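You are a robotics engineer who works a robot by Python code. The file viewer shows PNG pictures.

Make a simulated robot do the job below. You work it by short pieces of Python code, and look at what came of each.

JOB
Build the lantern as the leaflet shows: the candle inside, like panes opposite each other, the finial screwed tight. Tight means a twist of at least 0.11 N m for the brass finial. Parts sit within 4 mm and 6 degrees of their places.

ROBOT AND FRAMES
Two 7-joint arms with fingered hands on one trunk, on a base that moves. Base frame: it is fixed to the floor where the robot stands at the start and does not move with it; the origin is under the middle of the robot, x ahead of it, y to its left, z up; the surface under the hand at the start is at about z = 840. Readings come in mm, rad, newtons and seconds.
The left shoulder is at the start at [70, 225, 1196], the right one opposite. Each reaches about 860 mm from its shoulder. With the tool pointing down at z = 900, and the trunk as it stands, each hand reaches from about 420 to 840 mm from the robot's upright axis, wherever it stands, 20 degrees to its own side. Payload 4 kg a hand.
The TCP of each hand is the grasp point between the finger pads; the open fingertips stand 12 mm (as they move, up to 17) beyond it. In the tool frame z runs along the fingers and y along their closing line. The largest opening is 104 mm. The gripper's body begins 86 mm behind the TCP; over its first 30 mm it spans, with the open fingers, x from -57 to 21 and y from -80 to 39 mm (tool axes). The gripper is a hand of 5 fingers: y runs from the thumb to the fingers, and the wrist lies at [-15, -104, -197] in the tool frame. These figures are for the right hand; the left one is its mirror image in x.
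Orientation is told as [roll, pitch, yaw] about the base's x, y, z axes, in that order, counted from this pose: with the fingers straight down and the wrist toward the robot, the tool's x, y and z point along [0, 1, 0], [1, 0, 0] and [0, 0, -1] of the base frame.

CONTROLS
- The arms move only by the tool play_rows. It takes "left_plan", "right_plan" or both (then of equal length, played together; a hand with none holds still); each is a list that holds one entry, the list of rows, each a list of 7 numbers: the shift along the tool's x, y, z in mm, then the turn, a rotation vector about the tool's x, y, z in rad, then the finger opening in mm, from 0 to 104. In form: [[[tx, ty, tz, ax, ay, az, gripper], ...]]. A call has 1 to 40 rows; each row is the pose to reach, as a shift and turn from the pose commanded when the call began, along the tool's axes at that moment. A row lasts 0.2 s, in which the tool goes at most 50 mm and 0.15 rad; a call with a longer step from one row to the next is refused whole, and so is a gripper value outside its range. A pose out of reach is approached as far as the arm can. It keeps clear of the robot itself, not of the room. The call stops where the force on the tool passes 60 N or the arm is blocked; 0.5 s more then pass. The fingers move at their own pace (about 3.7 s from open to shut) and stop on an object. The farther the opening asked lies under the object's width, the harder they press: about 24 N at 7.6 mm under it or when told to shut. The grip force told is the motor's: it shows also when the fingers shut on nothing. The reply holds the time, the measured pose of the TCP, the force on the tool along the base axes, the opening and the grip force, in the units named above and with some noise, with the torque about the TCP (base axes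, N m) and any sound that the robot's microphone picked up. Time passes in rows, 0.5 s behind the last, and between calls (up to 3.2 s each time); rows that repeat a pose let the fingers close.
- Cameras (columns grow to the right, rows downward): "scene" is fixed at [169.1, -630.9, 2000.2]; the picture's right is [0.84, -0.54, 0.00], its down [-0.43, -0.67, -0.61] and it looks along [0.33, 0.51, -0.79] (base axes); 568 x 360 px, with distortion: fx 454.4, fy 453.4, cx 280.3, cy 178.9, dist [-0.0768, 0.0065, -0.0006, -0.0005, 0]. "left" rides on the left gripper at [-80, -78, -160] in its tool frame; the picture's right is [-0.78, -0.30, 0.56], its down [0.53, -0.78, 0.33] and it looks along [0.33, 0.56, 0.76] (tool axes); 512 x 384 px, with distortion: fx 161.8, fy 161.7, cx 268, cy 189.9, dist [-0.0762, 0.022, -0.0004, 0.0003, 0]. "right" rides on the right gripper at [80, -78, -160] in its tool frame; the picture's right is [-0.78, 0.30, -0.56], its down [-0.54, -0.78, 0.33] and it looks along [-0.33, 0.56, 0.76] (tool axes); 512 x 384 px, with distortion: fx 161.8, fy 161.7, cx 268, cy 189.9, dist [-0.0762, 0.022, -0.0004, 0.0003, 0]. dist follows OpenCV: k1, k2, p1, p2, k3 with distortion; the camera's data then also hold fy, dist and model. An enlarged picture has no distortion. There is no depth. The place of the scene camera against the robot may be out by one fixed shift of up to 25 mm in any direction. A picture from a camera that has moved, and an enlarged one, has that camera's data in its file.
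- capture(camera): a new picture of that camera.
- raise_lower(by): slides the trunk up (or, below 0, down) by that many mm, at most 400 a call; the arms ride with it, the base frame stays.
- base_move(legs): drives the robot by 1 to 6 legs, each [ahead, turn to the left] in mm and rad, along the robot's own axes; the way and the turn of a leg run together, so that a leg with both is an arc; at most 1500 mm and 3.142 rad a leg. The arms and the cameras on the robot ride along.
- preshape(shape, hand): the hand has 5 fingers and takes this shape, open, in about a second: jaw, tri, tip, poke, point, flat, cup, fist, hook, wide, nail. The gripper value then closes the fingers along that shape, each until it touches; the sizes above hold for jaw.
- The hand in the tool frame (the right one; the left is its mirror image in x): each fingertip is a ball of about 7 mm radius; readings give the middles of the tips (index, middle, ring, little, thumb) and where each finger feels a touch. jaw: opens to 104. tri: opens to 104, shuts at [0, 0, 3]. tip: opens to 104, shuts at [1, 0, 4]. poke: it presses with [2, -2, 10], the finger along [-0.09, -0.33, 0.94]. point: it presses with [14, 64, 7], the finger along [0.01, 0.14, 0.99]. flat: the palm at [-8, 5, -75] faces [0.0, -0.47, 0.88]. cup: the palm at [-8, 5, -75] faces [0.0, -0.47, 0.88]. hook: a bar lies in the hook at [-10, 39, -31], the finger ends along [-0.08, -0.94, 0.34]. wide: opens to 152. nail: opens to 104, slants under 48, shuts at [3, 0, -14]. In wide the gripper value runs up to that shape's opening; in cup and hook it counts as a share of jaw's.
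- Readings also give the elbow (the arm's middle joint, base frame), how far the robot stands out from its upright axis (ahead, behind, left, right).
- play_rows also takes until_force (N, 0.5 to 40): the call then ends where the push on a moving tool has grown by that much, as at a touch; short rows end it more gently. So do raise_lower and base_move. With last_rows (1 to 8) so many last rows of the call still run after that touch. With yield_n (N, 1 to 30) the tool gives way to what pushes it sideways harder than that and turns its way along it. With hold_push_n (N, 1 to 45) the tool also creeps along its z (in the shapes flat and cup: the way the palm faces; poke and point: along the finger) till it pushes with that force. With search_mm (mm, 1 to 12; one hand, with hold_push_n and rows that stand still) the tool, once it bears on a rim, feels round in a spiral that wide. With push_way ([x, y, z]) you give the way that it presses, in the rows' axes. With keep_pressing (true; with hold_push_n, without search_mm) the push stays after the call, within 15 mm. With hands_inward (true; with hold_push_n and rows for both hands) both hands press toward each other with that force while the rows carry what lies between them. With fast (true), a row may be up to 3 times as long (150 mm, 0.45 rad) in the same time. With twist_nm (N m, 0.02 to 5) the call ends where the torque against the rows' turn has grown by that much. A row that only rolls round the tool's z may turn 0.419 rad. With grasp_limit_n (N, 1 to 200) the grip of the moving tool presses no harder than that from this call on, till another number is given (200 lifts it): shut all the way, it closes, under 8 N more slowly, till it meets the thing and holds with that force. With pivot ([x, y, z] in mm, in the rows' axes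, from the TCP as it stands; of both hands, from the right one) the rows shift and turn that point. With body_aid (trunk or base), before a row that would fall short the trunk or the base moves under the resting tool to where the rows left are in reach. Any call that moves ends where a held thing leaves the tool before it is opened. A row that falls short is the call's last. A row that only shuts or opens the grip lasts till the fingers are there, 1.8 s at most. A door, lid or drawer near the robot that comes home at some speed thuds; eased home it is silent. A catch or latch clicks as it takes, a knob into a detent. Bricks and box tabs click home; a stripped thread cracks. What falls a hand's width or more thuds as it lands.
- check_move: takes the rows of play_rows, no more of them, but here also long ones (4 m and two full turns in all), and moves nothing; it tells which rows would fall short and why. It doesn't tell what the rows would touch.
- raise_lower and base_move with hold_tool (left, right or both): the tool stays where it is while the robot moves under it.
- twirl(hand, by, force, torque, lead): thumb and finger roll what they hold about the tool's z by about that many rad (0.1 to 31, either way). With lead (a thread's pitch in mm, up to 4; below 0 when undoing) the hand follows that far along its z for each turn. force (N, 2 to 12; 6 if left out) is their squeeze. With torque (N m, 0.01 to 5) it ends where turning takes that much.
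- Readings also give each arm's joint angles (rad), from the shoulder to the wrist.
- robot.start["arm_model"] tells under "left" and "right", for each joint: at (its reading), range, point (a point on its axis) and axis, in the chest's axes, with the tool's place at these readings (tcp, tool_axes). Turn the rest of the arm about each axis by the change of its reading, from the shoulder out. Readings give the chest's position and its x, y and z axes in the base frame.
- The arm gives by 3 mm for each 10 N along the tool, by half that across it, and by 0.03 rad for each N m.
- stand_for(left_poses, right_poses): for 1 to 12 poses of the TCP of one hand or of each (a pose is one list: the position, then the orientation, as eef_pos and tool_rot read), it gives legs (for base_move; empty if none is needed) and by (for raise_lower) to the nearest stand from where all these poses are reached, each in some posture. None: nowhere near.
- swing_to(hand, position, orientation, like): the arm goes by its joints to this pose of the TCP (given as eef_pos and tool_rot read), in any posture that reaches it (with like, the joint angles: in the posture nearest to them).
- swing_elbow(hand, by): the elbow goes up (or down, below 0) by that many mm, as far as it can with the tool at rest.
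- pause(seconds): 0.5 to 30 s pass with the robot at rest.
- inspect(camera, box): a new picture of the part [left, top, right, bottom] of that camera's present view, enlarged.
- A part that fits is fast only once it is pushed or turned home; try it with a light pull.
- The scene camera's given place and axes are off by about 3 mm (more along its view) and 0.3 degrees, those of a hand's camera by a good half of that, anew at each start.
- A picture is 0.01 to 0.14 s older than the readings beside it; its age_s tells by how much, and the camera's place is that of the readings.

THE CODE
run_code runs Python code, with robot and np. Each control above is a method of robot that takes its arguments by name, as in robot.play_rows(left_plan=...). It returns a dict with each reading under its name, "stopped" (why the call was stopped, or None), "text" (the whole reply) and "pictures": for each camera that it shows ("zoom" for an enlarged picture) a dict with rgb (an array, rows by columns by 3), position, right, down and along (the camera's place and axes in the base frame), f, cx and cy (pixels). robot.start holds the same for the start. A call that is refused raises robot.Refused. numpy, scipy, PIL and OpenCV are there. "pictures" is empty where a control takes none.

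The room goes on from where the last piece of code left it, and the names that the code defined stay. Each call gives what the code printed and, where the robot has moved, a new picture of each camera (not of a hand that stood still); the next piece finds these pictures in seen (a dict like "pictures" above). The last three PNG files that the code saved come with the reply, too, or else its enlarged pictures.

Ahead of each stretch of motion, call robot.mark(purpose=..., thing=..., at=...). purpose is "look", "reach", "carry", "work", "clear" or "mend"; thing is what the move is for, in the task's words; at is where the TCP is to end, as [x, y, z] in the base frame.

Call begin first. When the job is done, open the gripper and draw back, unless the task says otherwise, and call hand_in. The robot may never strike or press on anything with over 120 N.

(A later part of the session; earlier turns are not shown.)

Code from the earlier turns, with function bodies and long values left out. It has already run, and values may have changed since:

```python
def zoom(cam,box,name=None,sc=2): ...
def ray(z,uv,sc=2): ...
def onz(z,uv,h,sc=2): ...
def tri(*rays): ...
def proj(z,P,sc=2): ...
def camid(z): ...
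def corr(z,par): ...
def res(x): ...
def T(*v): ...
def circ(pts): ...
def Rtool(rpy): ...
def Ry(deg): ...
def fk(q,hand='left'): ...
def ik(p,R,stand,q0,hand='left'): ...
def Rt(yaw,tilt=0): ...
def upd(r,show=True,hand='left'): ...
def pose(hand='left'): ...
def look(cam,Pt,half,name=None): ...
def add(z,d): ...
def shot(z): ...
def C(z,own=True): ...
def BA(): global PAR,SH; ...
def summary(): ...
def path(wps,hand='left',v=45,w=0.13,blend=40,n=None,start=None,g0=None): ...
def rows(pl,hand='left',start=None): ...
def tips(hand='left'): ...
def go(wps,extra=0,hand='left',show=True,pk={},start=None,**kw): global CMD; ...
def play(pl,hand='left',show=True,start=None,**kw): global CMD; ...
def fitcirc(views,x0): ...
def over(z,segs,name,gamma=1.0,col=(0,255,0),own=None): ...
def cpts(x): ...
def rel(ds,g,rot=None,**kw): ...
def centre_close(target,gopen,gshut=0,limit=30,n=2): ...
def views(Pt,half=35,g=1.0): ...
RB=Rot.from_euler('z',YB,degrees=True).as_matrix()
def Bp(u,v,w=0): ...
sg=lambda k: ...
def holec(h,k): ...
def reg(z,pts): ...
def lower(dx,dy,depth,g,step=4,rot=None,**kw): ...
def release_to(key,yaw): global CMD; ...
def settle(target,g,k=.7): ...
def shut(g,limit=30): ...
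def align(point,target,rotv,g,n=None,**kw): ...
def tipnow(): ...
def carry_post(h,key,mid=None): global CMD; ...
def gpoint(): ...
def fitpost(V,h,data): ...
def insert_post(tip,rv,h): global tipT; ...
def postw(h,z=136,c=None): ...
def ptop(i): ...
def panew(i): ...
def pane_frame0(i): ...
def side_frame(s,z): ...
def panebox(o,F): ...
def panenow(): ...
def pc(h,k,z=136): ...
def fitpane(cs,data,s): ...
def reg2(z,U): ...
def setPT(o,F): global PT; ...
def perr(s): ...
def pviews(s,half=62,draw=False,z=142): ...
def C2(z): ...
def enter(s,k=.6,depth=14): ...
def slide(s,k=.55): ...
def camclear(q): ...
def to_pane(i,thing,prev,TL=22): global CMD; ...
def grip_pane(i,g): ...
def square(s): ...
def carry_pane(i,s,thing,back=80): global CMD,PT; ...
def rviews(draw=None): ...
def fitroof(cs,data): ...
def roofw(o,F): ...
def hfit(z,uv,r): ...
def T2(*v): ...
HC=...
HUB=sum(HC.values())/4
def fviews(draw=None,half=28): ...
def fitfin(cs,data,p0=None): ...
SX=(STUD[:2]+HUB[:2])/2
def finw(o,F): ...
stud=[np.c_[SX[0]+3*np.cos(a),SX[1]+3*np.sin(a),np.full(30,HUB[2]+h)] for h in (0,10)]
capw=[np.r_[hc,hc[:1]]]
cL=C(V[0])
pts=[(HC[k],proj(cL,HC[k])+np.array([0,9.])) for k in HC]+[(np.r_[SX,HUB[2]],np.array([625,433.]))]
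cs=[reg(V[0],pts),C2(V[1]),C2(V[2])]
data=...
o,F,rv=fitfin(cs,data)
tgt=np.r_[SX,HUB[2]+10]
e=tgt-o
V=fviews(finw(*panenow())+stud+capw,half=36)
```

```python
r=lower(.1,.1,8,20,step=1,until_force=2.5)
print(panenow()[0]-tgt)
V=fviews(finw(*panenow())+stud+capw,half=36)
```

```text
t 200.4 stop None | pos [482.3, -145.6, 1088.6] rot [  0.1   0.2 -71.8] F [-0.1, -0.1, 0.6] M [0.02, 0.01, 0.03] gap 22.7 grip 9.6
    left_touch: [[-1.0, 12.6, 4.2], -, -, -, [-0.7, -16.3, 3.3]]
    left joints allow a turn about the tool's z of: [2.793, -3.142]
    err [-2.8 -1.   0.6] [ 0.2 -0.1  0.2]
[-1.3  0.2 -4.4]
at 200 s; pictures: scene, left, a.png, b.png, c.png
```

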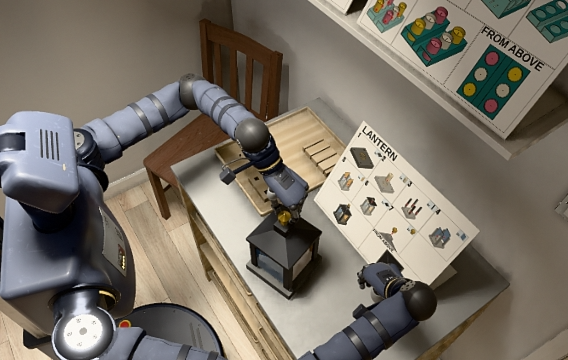

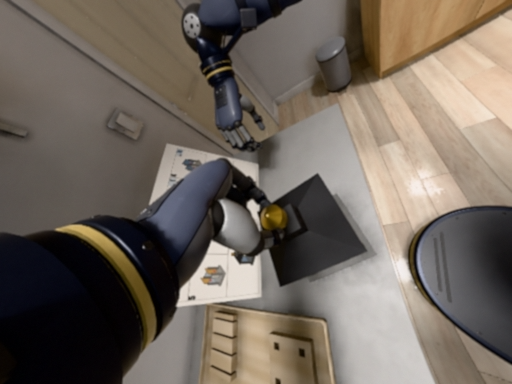

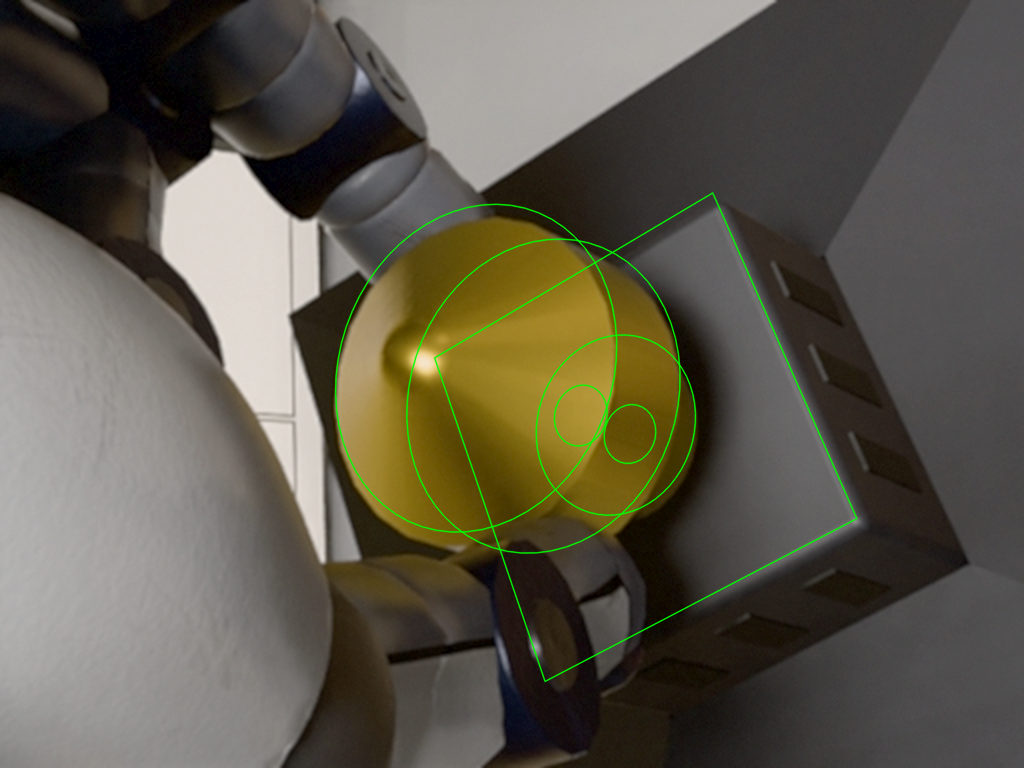

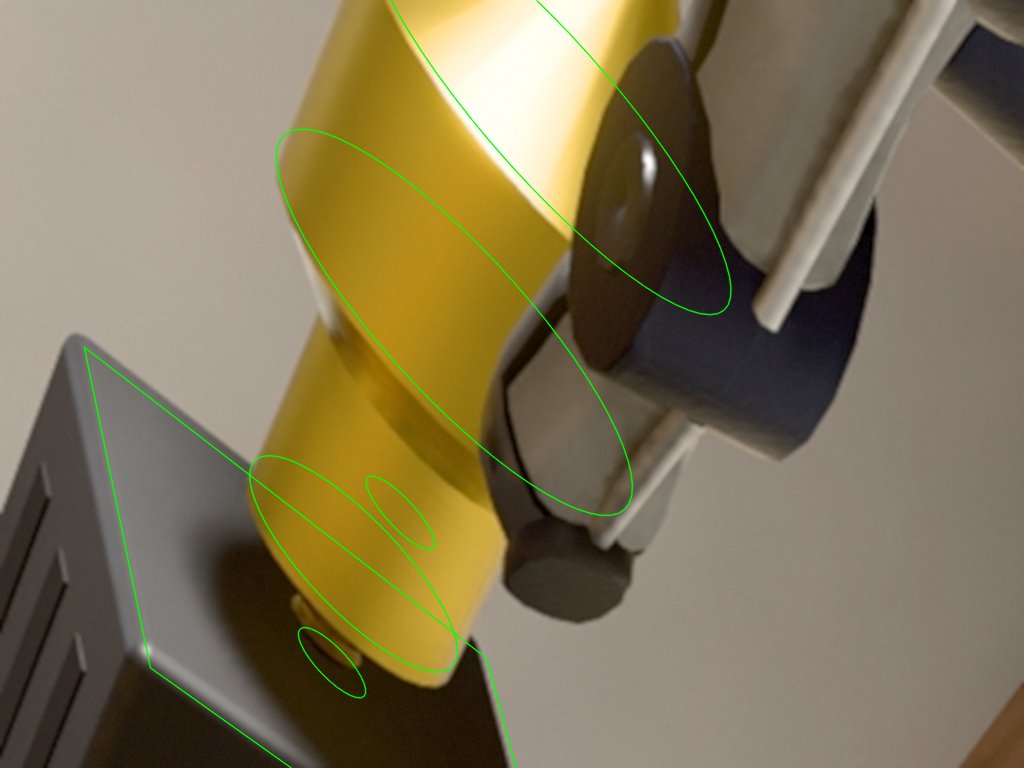

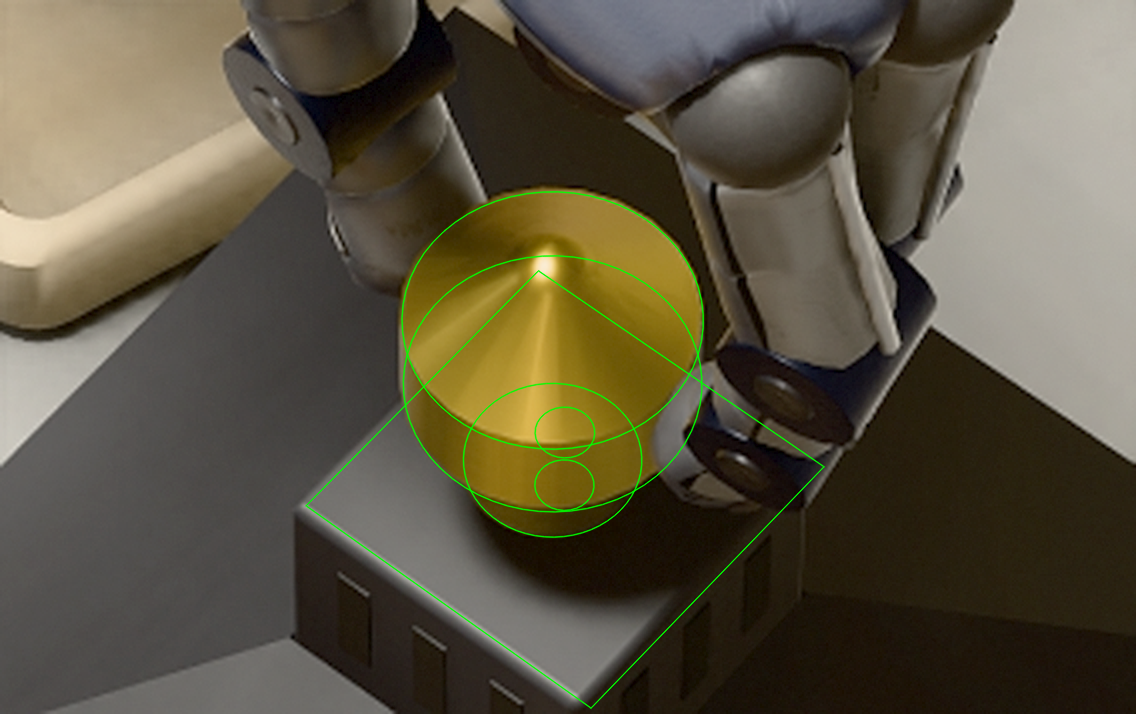

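```python
print(PT[0])
r=lower(1.0,-.2,2.4,20,step=.8,until_force=2.0)
print(panenow()[0]-tgt)
V=fviews(finw(*panenow())+stud+capw,half=36)
```

```text
[-1.5 -1.5 22.8]
t 201.4 stop stopped in row 3 (left hand): the force on the tool changed by as much as was asked; the commanded pose now lies on the row's line, as far along as the tool got | pos [482.3, -145.7, 1088.6] rot [  0.1   0.2 -71.8] F [0.1, 0.3, 1.1] M [0.0, 0.01, -0.01] gap 22.7 grip 9.6
    left_touch: [[-1.1, 13.2, 4.0], -, -, -, [-1.1, -15.7, 3.2]]
    left joints allow a turn about the tool's z of: [2.793, -3.142]
    stopped in row 3 (left hand): the force on the tool changed by as much as was asked; the commanded pose now lies on the row's line, as far along as the tool got
[-1.3  0.1 -4.4]
at 201 s; pictures: scene, a.png, b.png, c.png
```

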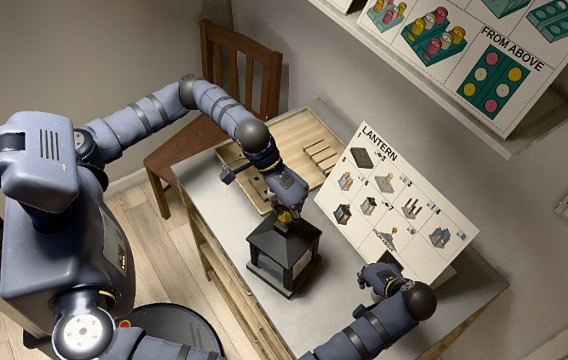

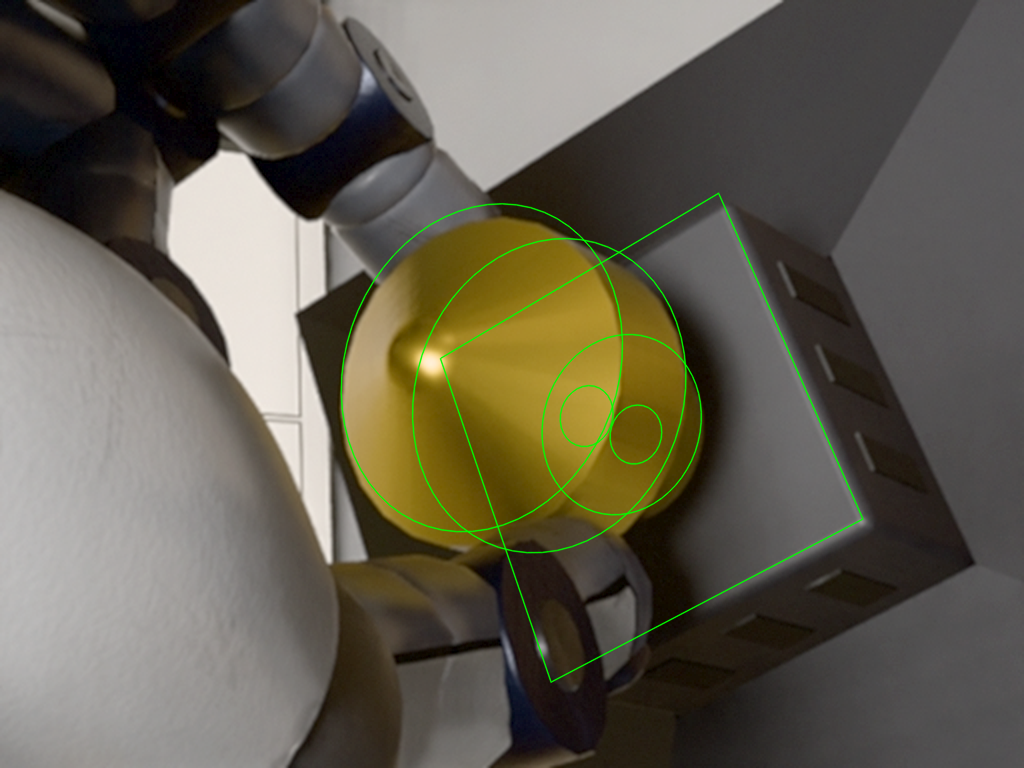

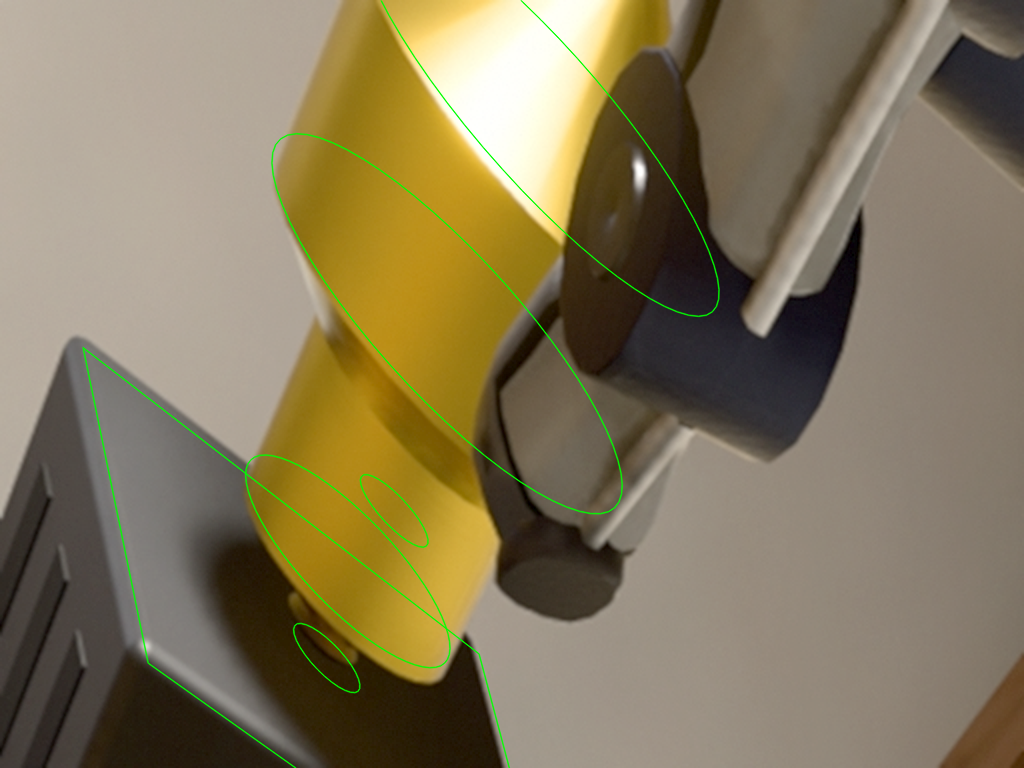

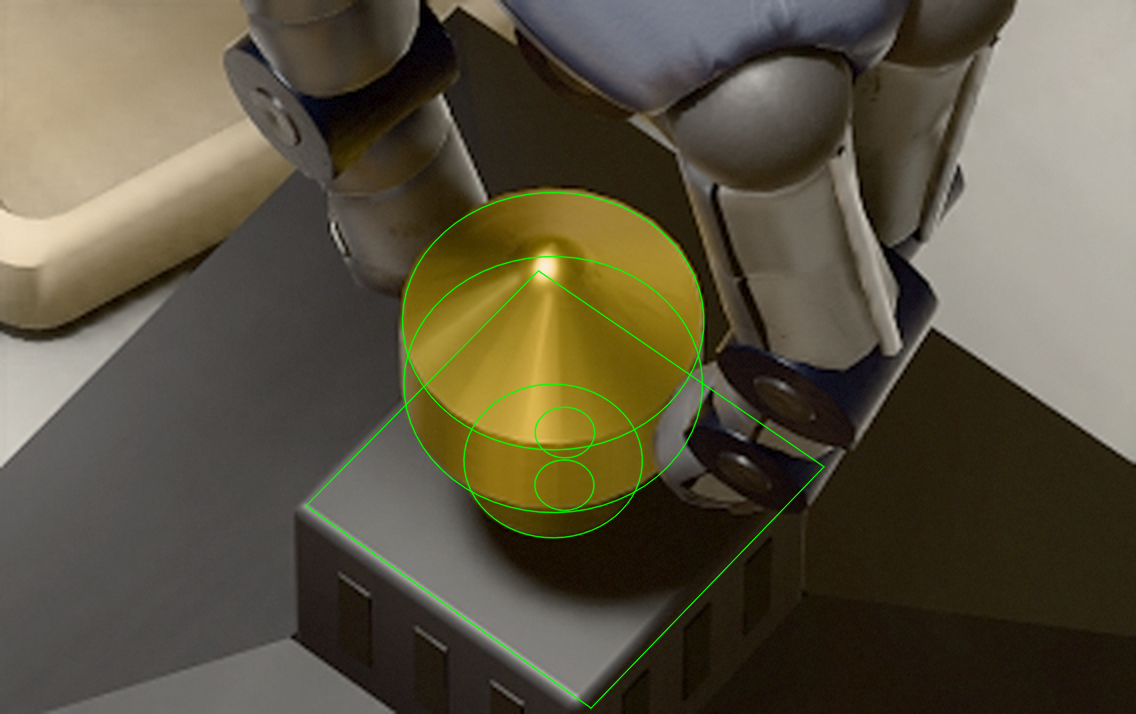

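```python
robot.mark(purpose='work',thing='finial',at=[482.3,-145.7,1083.5])
r=robot.twirl(hand='left',by=9.4,force=8,torque=0.15,lead=1); upd(r); CMD=pose()
print(panenow()[0]-tgt)
V=fviews(finw(*panenow())+stud+capw,half=36)
```

```text
t 231.6 stop None | pos [484.3, -145.4, 1086.5] rot [  0.1   0.2 -71.8] F [0.0, -0.1, -0.5] M [-0.01, -0.03, -0.02] gap 35.0 grip 0.1
    fingers rolled: 9.372
    strokes: 15
[ 0.7  0.4 -6.5]
at 232 s; pictures: scene, left, a.png, b.png, c.png
```

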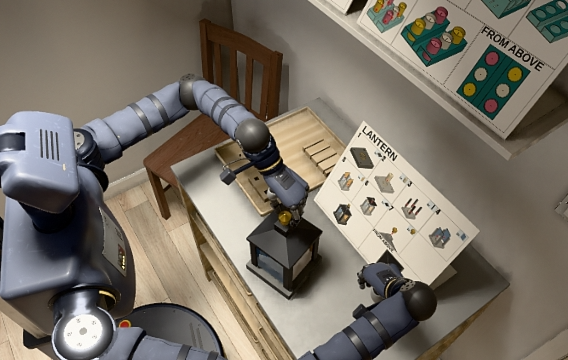

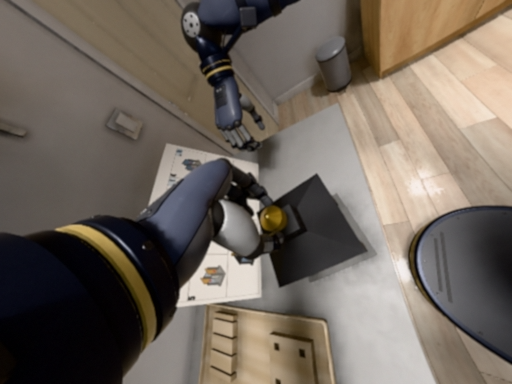

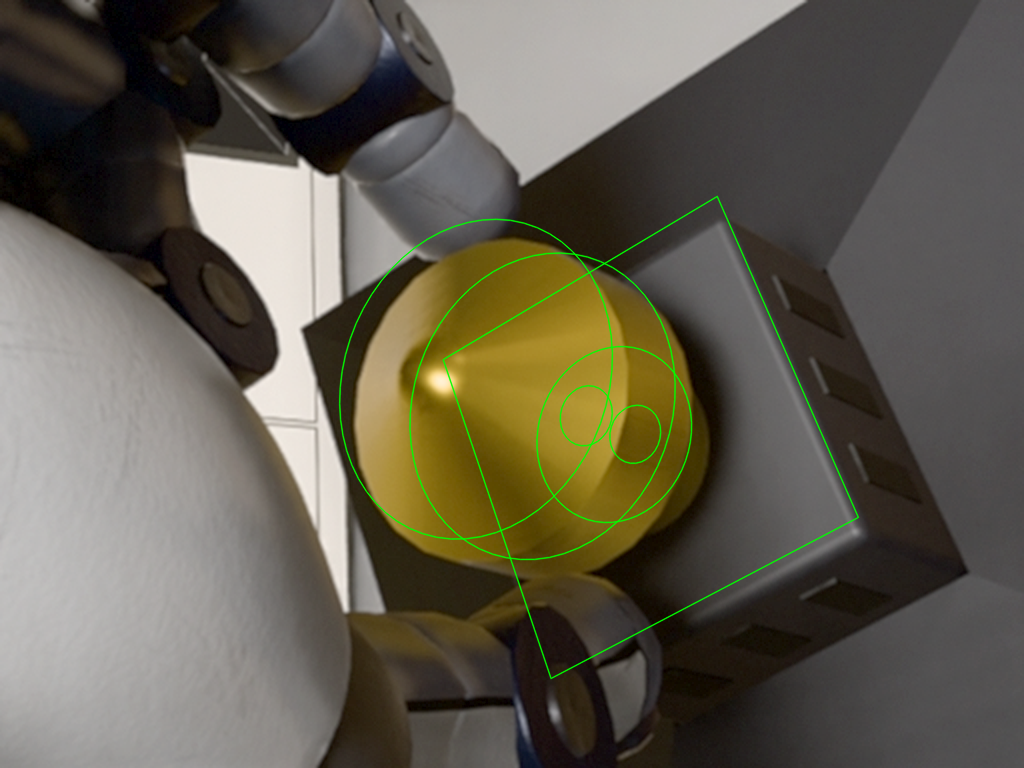

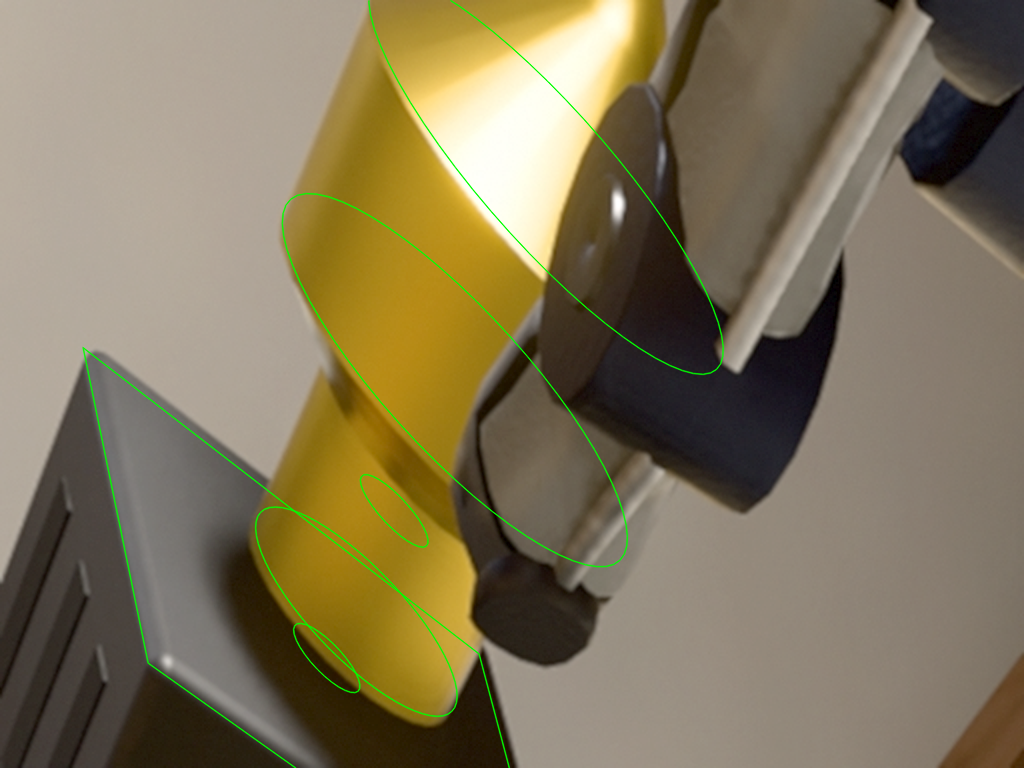

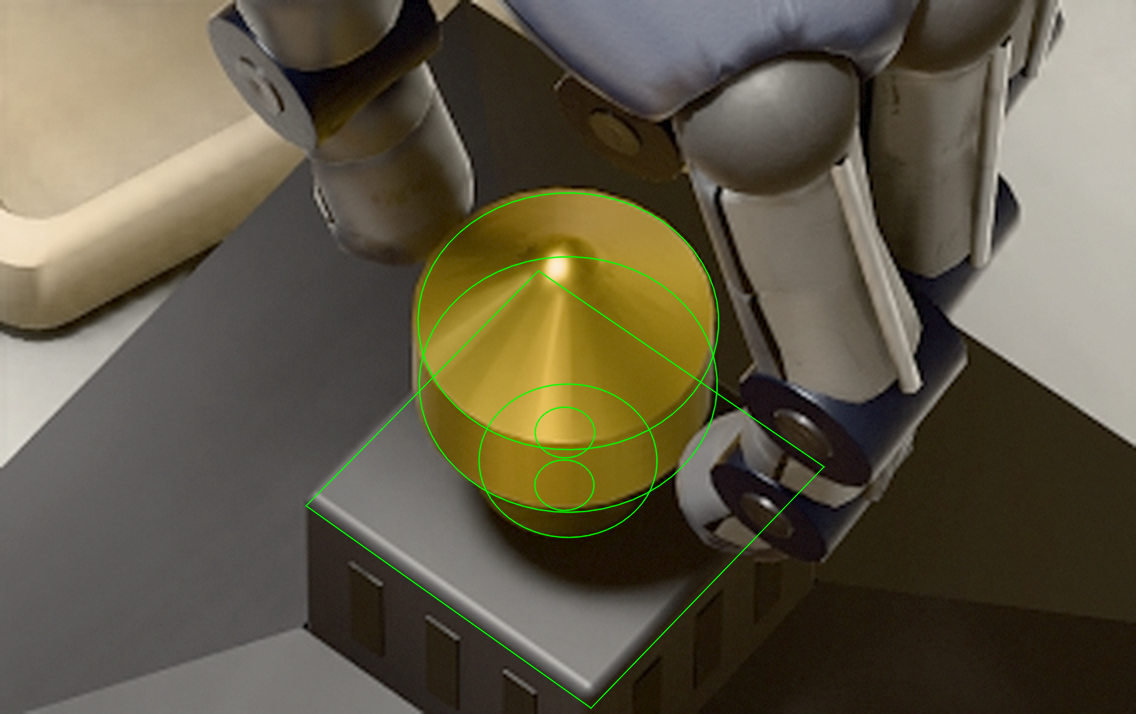

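```python
r=robot.twirl(hand='left',by=25,force=8,torque=0.16,lead=1); upd(r); CMD=pose()
print(panenow()[0]-tgt)
V=fviews(finw(np.r_[SX,HUB[2]],np.eye(3))+capw,half=36)
```

```text
t 285.5 stop None | pos [484.2, -145.6, 1083.2] rot [  0.1   0.2 -72.1] F [-0.3, -0.1, 0.7] M [0.01, -0.02, 0.0] gap 36.4 grip 0.0
    left_mean force: [-0.09, 0.12, 0.11]
    right_mean force: [-0.18, 0.03, -0.05]
    fingers rolled: 25.255
    strokes: 26
[ 0.6  0.2 -9.8]
at 285 s; pictures: scene, left, a.png, b.png, c.png
```

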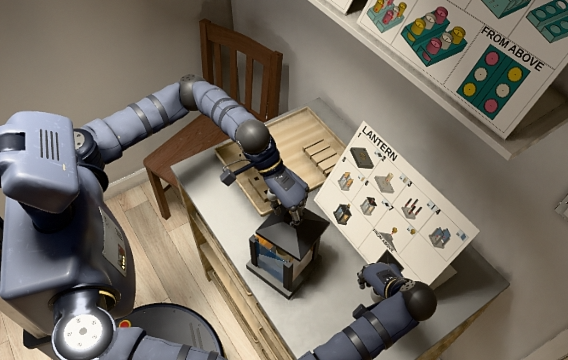

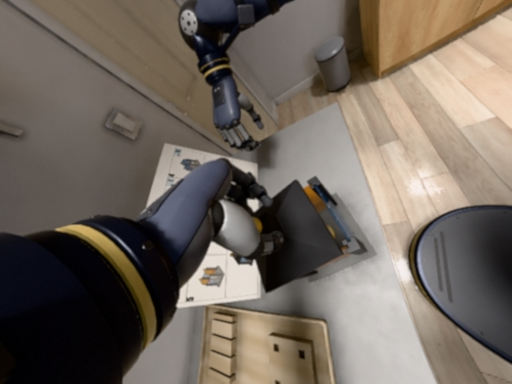

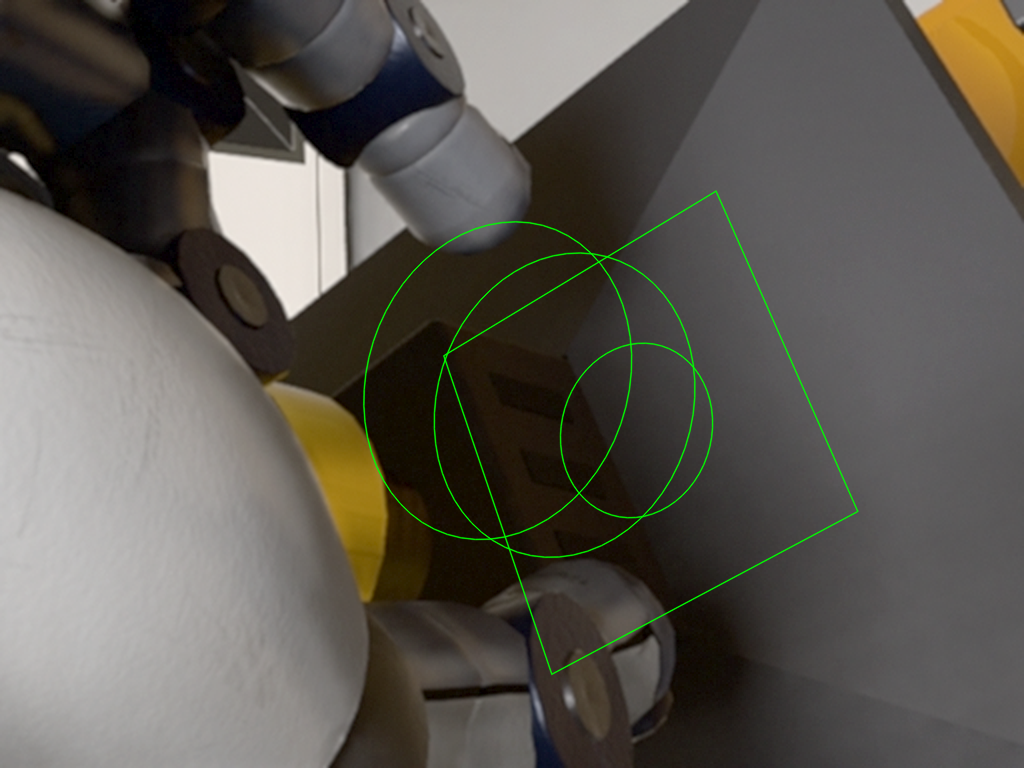

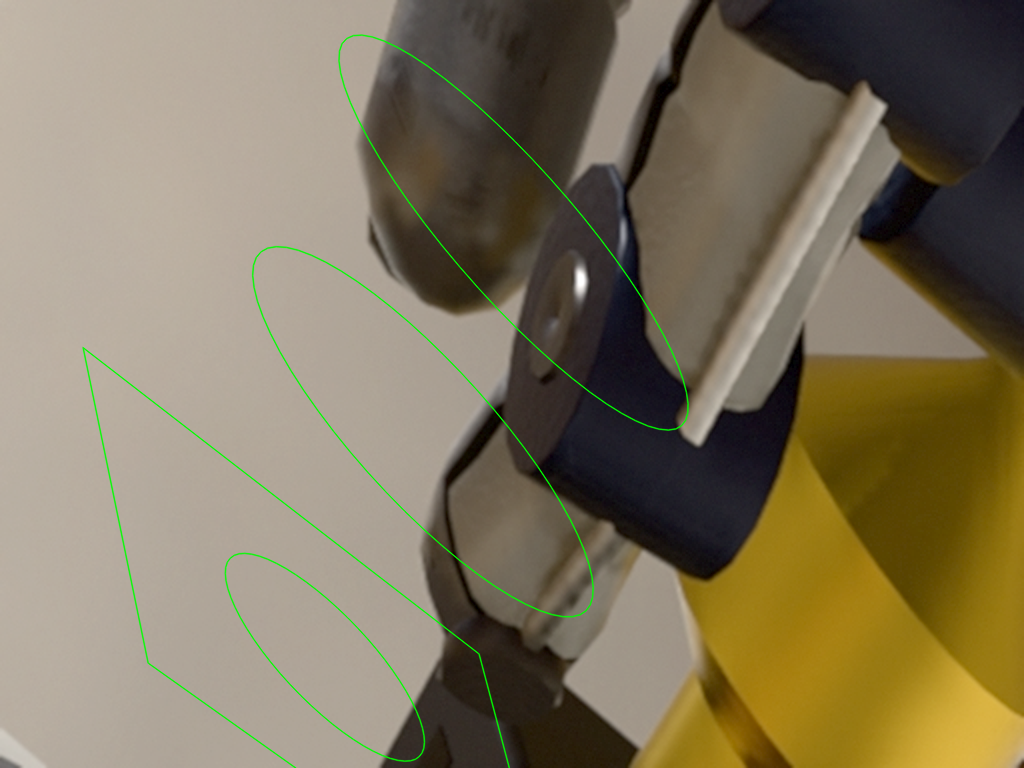

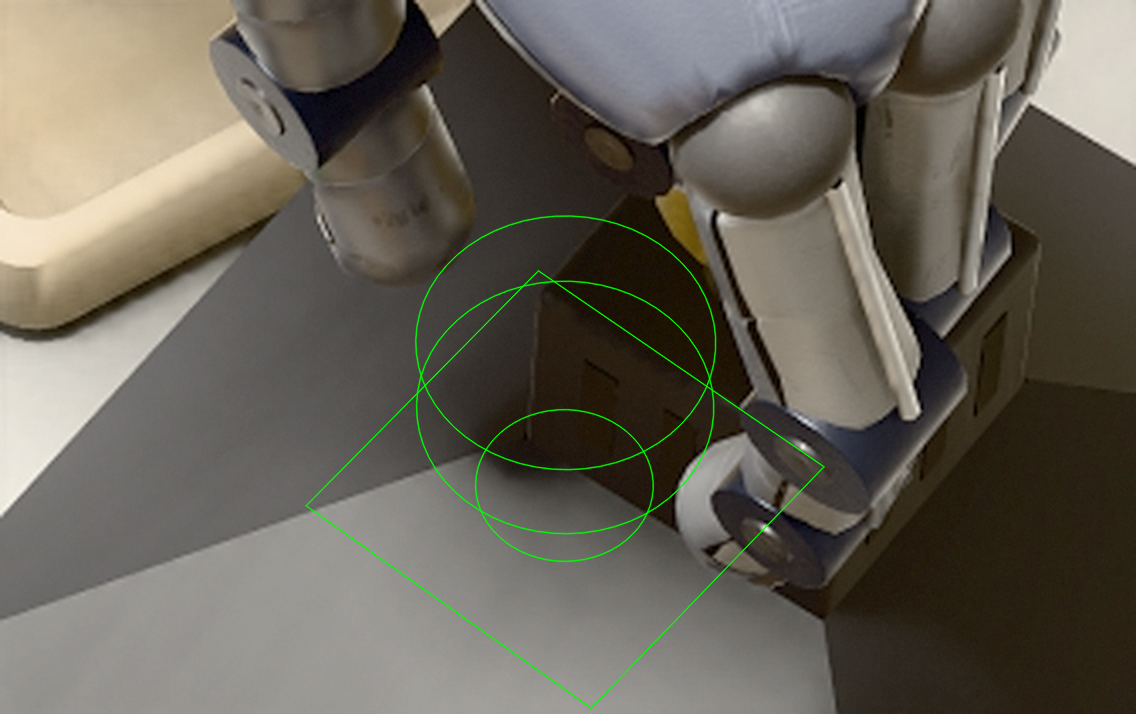

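```python
print(r['text'])
W=[look(c,Bp(0,0,120),135) for c in ('left','right','scene')]
for z,n in zip(W,'abc'): over(z,[],n+'.png',.65,own=C2(z))
```

```text
clock: 285.5
left_eef_pos: [484.2, -145.6, 1083.2]
left_tool_rot: [0.002, 0.003, -1.258]
left_contact_force: [-0.3, -0.1, 0.7]
left_mean force: [-0.09, 0.12, 0.11]
left_torque: [0.01, -0.02, 0.0]
left_finger_gap: 36.4
left_grip_force: 0.0
left_shape: tip
left_fingertips: [[-2.8, 22.4, 3.6], [8.8, -2.9, -50.6], [23.9, -6.5, -59.0], [36.1, -7.6, -64.8], [1.5, -26.2, 3.2]]
left_joint angles: [1.525, 0.504, -1.25, 1.829, 1.398, -1.262, 0.339]
left_elbow: [453.8, 255.3, 1188.6]
right_eef_pos: [559.6, -384.6, 999.9]
right_tool_rot: [-0.005, -0.001, 1.305]
right_contact_force: [0.1, -0.2, -0.5]
right_mean force: [-0.18, 0.03, -0.05]
right_torque: [0.0, -0.04, 0.02]
right_finger_gap: 39.4
right_grip_force: 0.1
right_shape: jaw
right_fingertips: [[5.5, 27.5, 3.2], [-11.2, 27.2, 3.7], [-27.2, 27.7, 0.3], [-42.2, 29.1, -12.8], [-0.7, -27.8, 2.6]]
right_joint angles: [1.382, 0.56, -1.103, 0.888, 1.834, -1.559, -1.271]
right_elbow: [240.1, -468.1, 1149.3]
trunk travel left (down, up): [-690.0, 250.0]
robot x, y, heading: [-4.3, -4.0, -0.27]
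stands out: [704.0, 270.0, 438.0, 459.0]
chest position: [0.5, -0.6, 1194.6]
chest axes: [[0.963, -0.2695, -0.0002], [0.2695, 0.963, 0.0001], [0.0002, -0.0001, 1.0]]
fingers rolled: 25.255
strokes: 26
at 285 s; pictures: a.png, b.png, c.png
```

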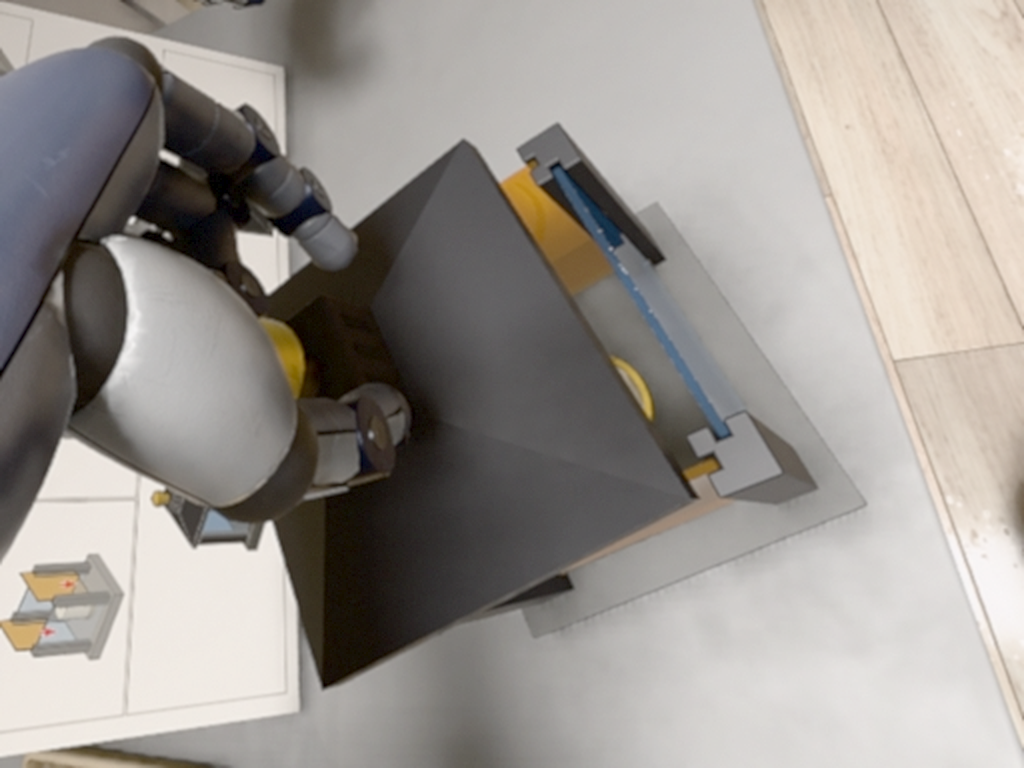

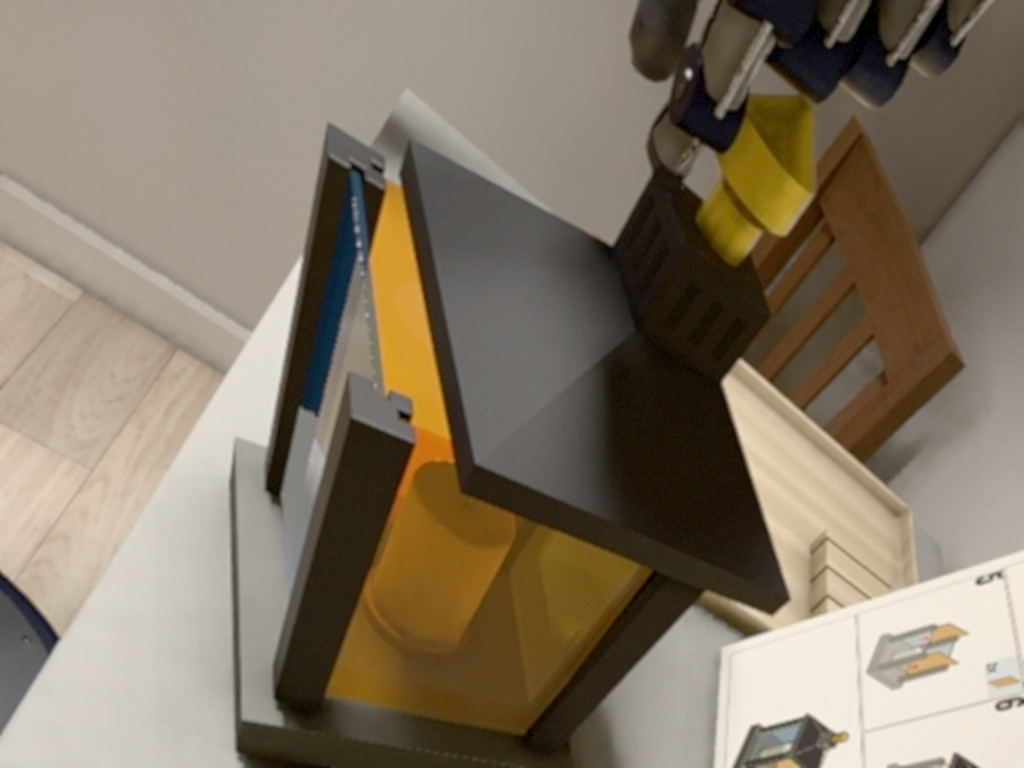

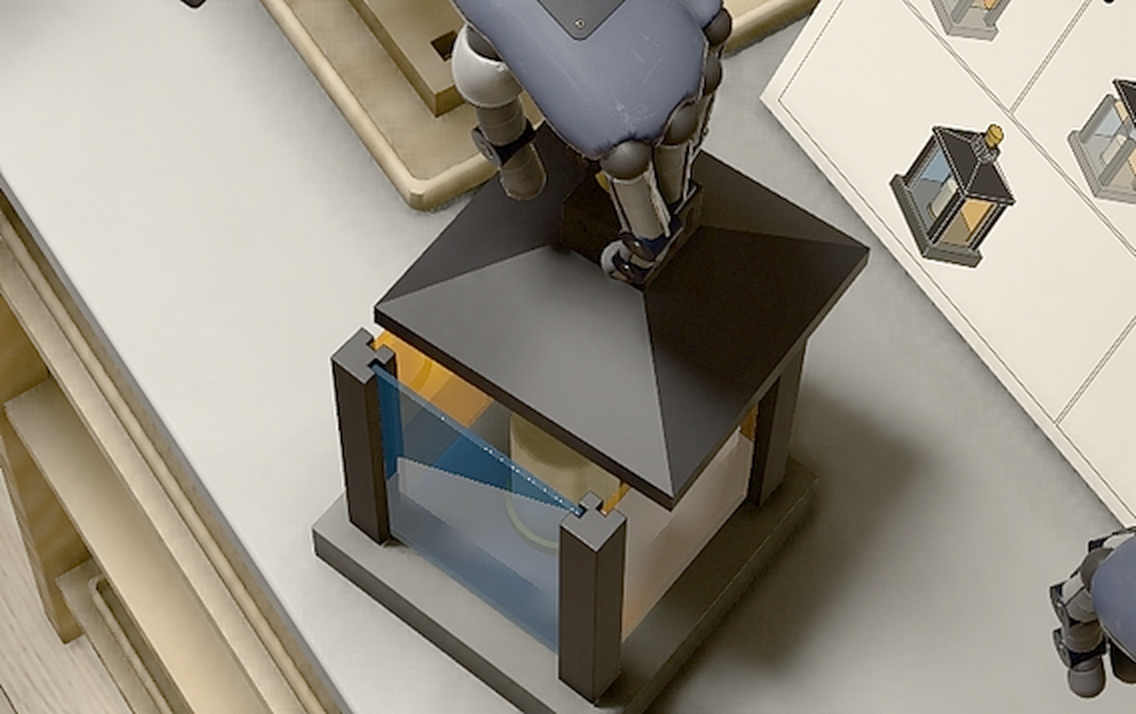

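```python
cs=[C(W[0]),C2(W[1]),C2(W[2])]
PTs=PT
setPT(Bp(28,0,134),RB)
data=[{'t--':(464,139),'t-+':(692,497),'t++':(324,688)},
 {'t-+':(411,140),'b-+':(400,175),'t--':(473,465),'b--':(462,491),'t+-':(787,598),'b+-':(772,612)},
 {'t-+':(375,305),'b-+':(376,320),'t--':(673,497),'b--':(672,510),'t+-':(868,247),'b+-':(866,261)}]
oR,FR,rvR=fitroof(cs,data)
hcap=HUB[2]-Bp(0,0,128.5)[2]
ftop=oR+FR[:,2]*hcap
print(oR,hcap,ftop,RB.T@(ftop-HUB))
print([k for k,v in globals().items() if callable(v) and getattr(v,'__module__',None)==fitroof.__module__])
sq=lambda h,w:[Bp(h*a,h*b,w) for a,b in ((1,1),(1,-1),(-1,-1),(-1,1),(1,1))]
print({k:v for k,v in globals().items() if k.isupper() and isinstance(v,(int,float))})
for z,n in zip(W,'abc'): over(z,roofw(oR,FR)+finw(ftop,FR)+[sq(70,0),sq(60,136)],n+'.png',.65,own=C2(z))
```

```text
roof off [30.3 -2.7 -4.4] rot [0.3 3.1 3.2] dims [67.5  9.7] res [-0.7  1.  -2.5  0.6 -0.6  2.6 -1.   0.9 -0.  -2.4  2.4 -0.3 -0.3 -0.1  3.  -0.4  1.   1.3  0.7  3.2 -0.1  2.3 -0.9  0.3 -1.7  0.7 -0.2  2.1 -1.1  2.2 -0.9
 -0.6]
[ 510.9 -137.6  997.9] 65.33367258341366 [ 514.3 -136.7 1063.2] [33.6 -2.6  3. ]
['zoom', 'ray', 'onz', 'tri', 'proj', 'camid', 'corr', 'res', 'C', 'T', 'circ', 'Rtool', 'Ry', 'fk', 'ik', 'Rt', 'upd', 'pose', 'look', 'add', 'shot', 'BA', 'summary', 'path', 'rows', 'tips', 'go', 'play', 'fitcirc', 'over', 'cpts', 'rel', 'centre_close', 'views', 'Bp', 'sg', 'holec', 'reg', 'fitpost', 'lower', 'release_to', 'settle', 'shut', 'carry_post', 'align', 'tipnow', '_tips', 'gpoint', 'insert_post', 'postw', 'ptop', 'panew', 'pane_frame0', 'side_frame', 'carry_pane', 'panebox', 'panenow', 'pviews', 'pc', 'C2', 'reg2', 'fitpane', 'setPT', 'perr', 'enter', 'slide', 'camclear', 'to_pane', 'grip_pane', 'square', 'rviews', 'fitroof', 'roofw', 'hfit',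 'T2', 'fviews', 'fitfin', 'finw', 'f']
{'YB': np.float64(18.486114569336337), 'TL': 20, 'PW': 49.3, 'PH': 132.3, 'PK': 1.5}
at 285 s; pictures: a.png, b.png, c.png
```

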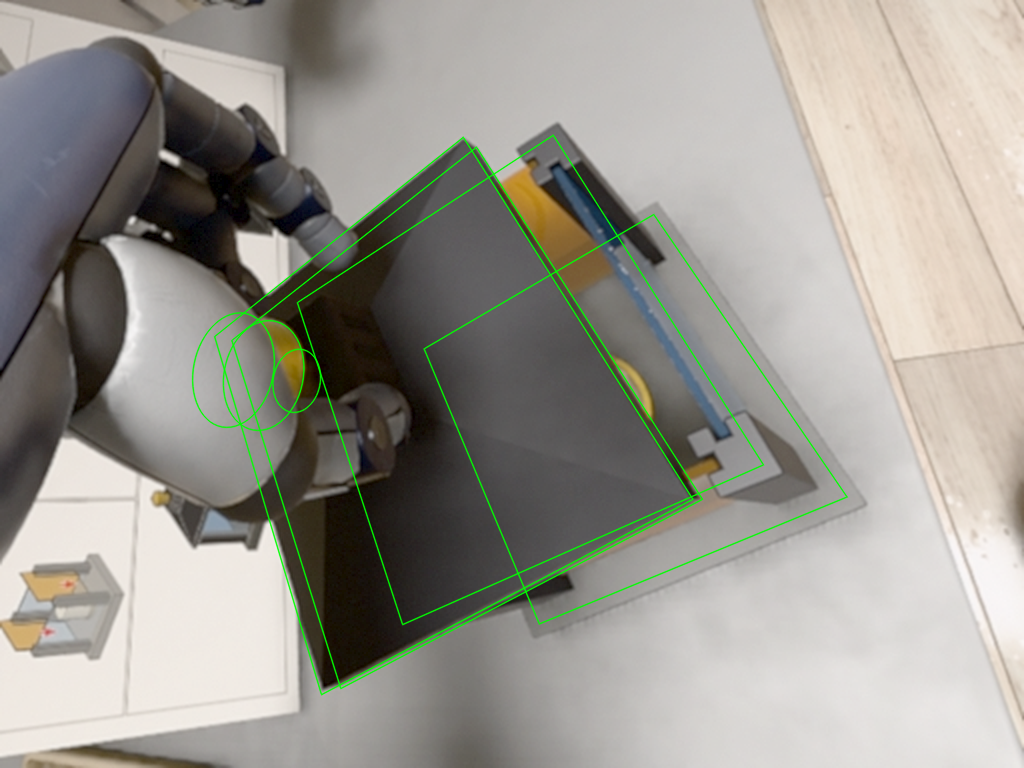

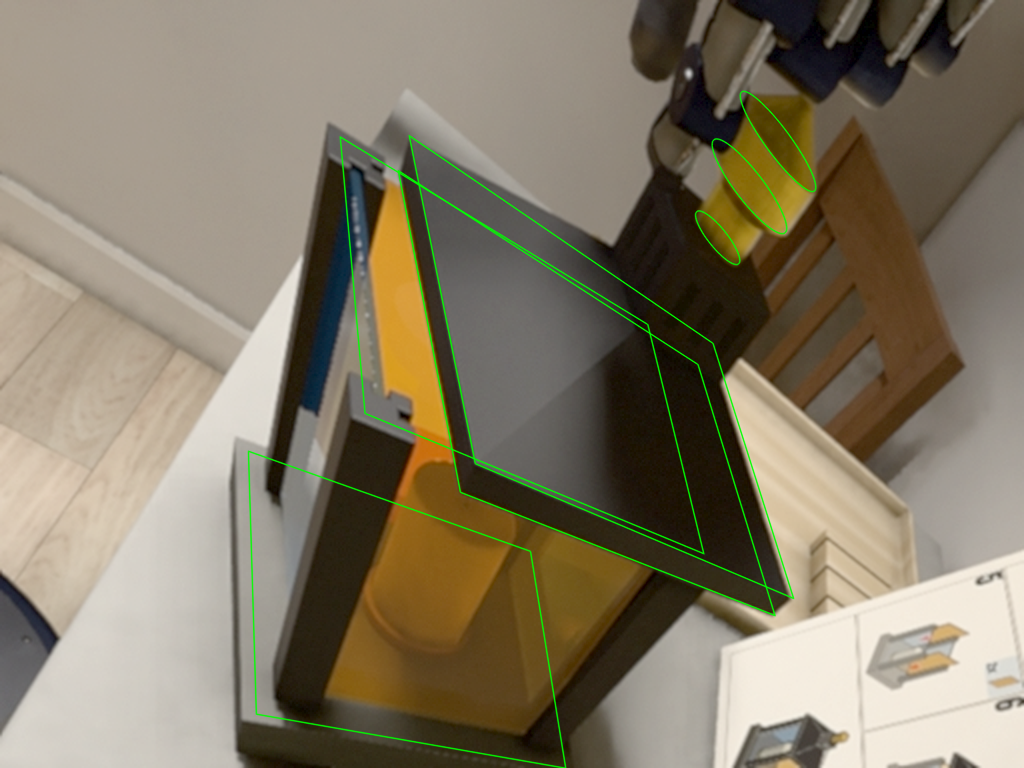

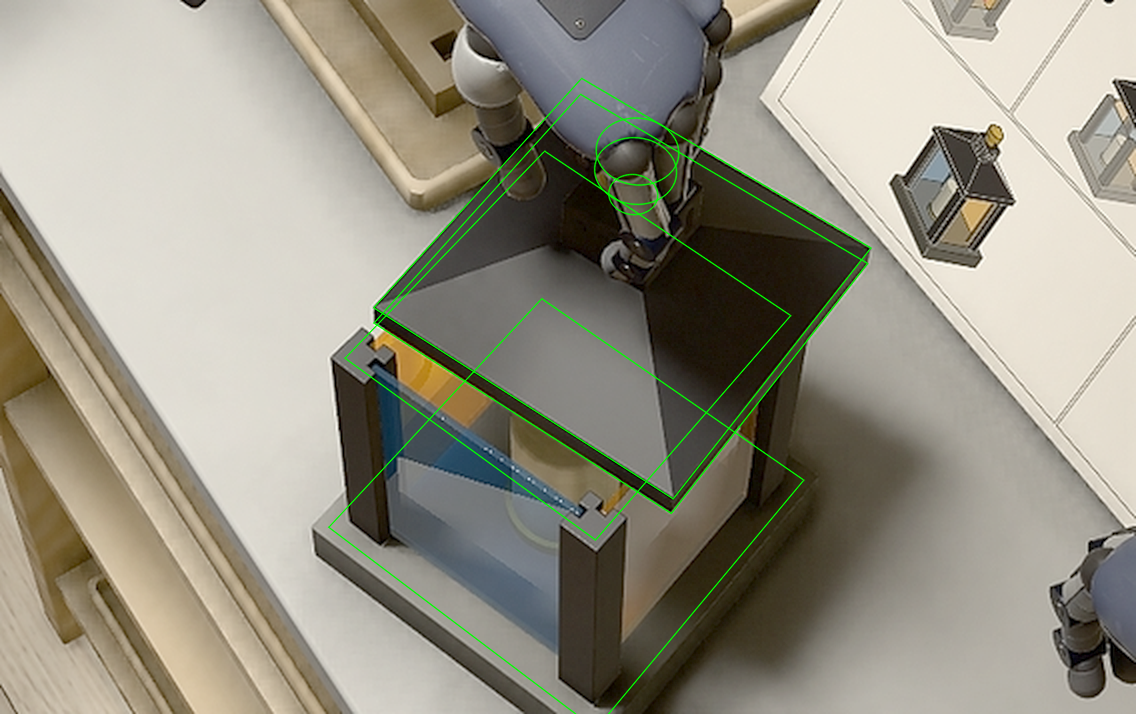

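```python
z1=look('right',ftop+[0,0,4],22); z2=look('right',ftop+[-10,0,30],50)
capn=[[ftop+FR@RB.T@(p-HUB) for p in capw[0]]]
over(z1,[],'a.png',.45,own=C2(z1)); over(z1,capn+finw(ftop,FR)[:1],'b.png',.45,own=C2(z1)); over(z2,[],'c.png',.6,own=C2(z2))
p,R=pose()
print('finial foot, apex in tool',R.T@(ftop-p),R.T@(ftop+FR[:,2]*37-p))
```

```text
finial foot, apex in tool [31.4  0.9 20.1] [ 33.4   0.9 -16.9]
at 285 s; pictures: a.png, b.png, c.png
```

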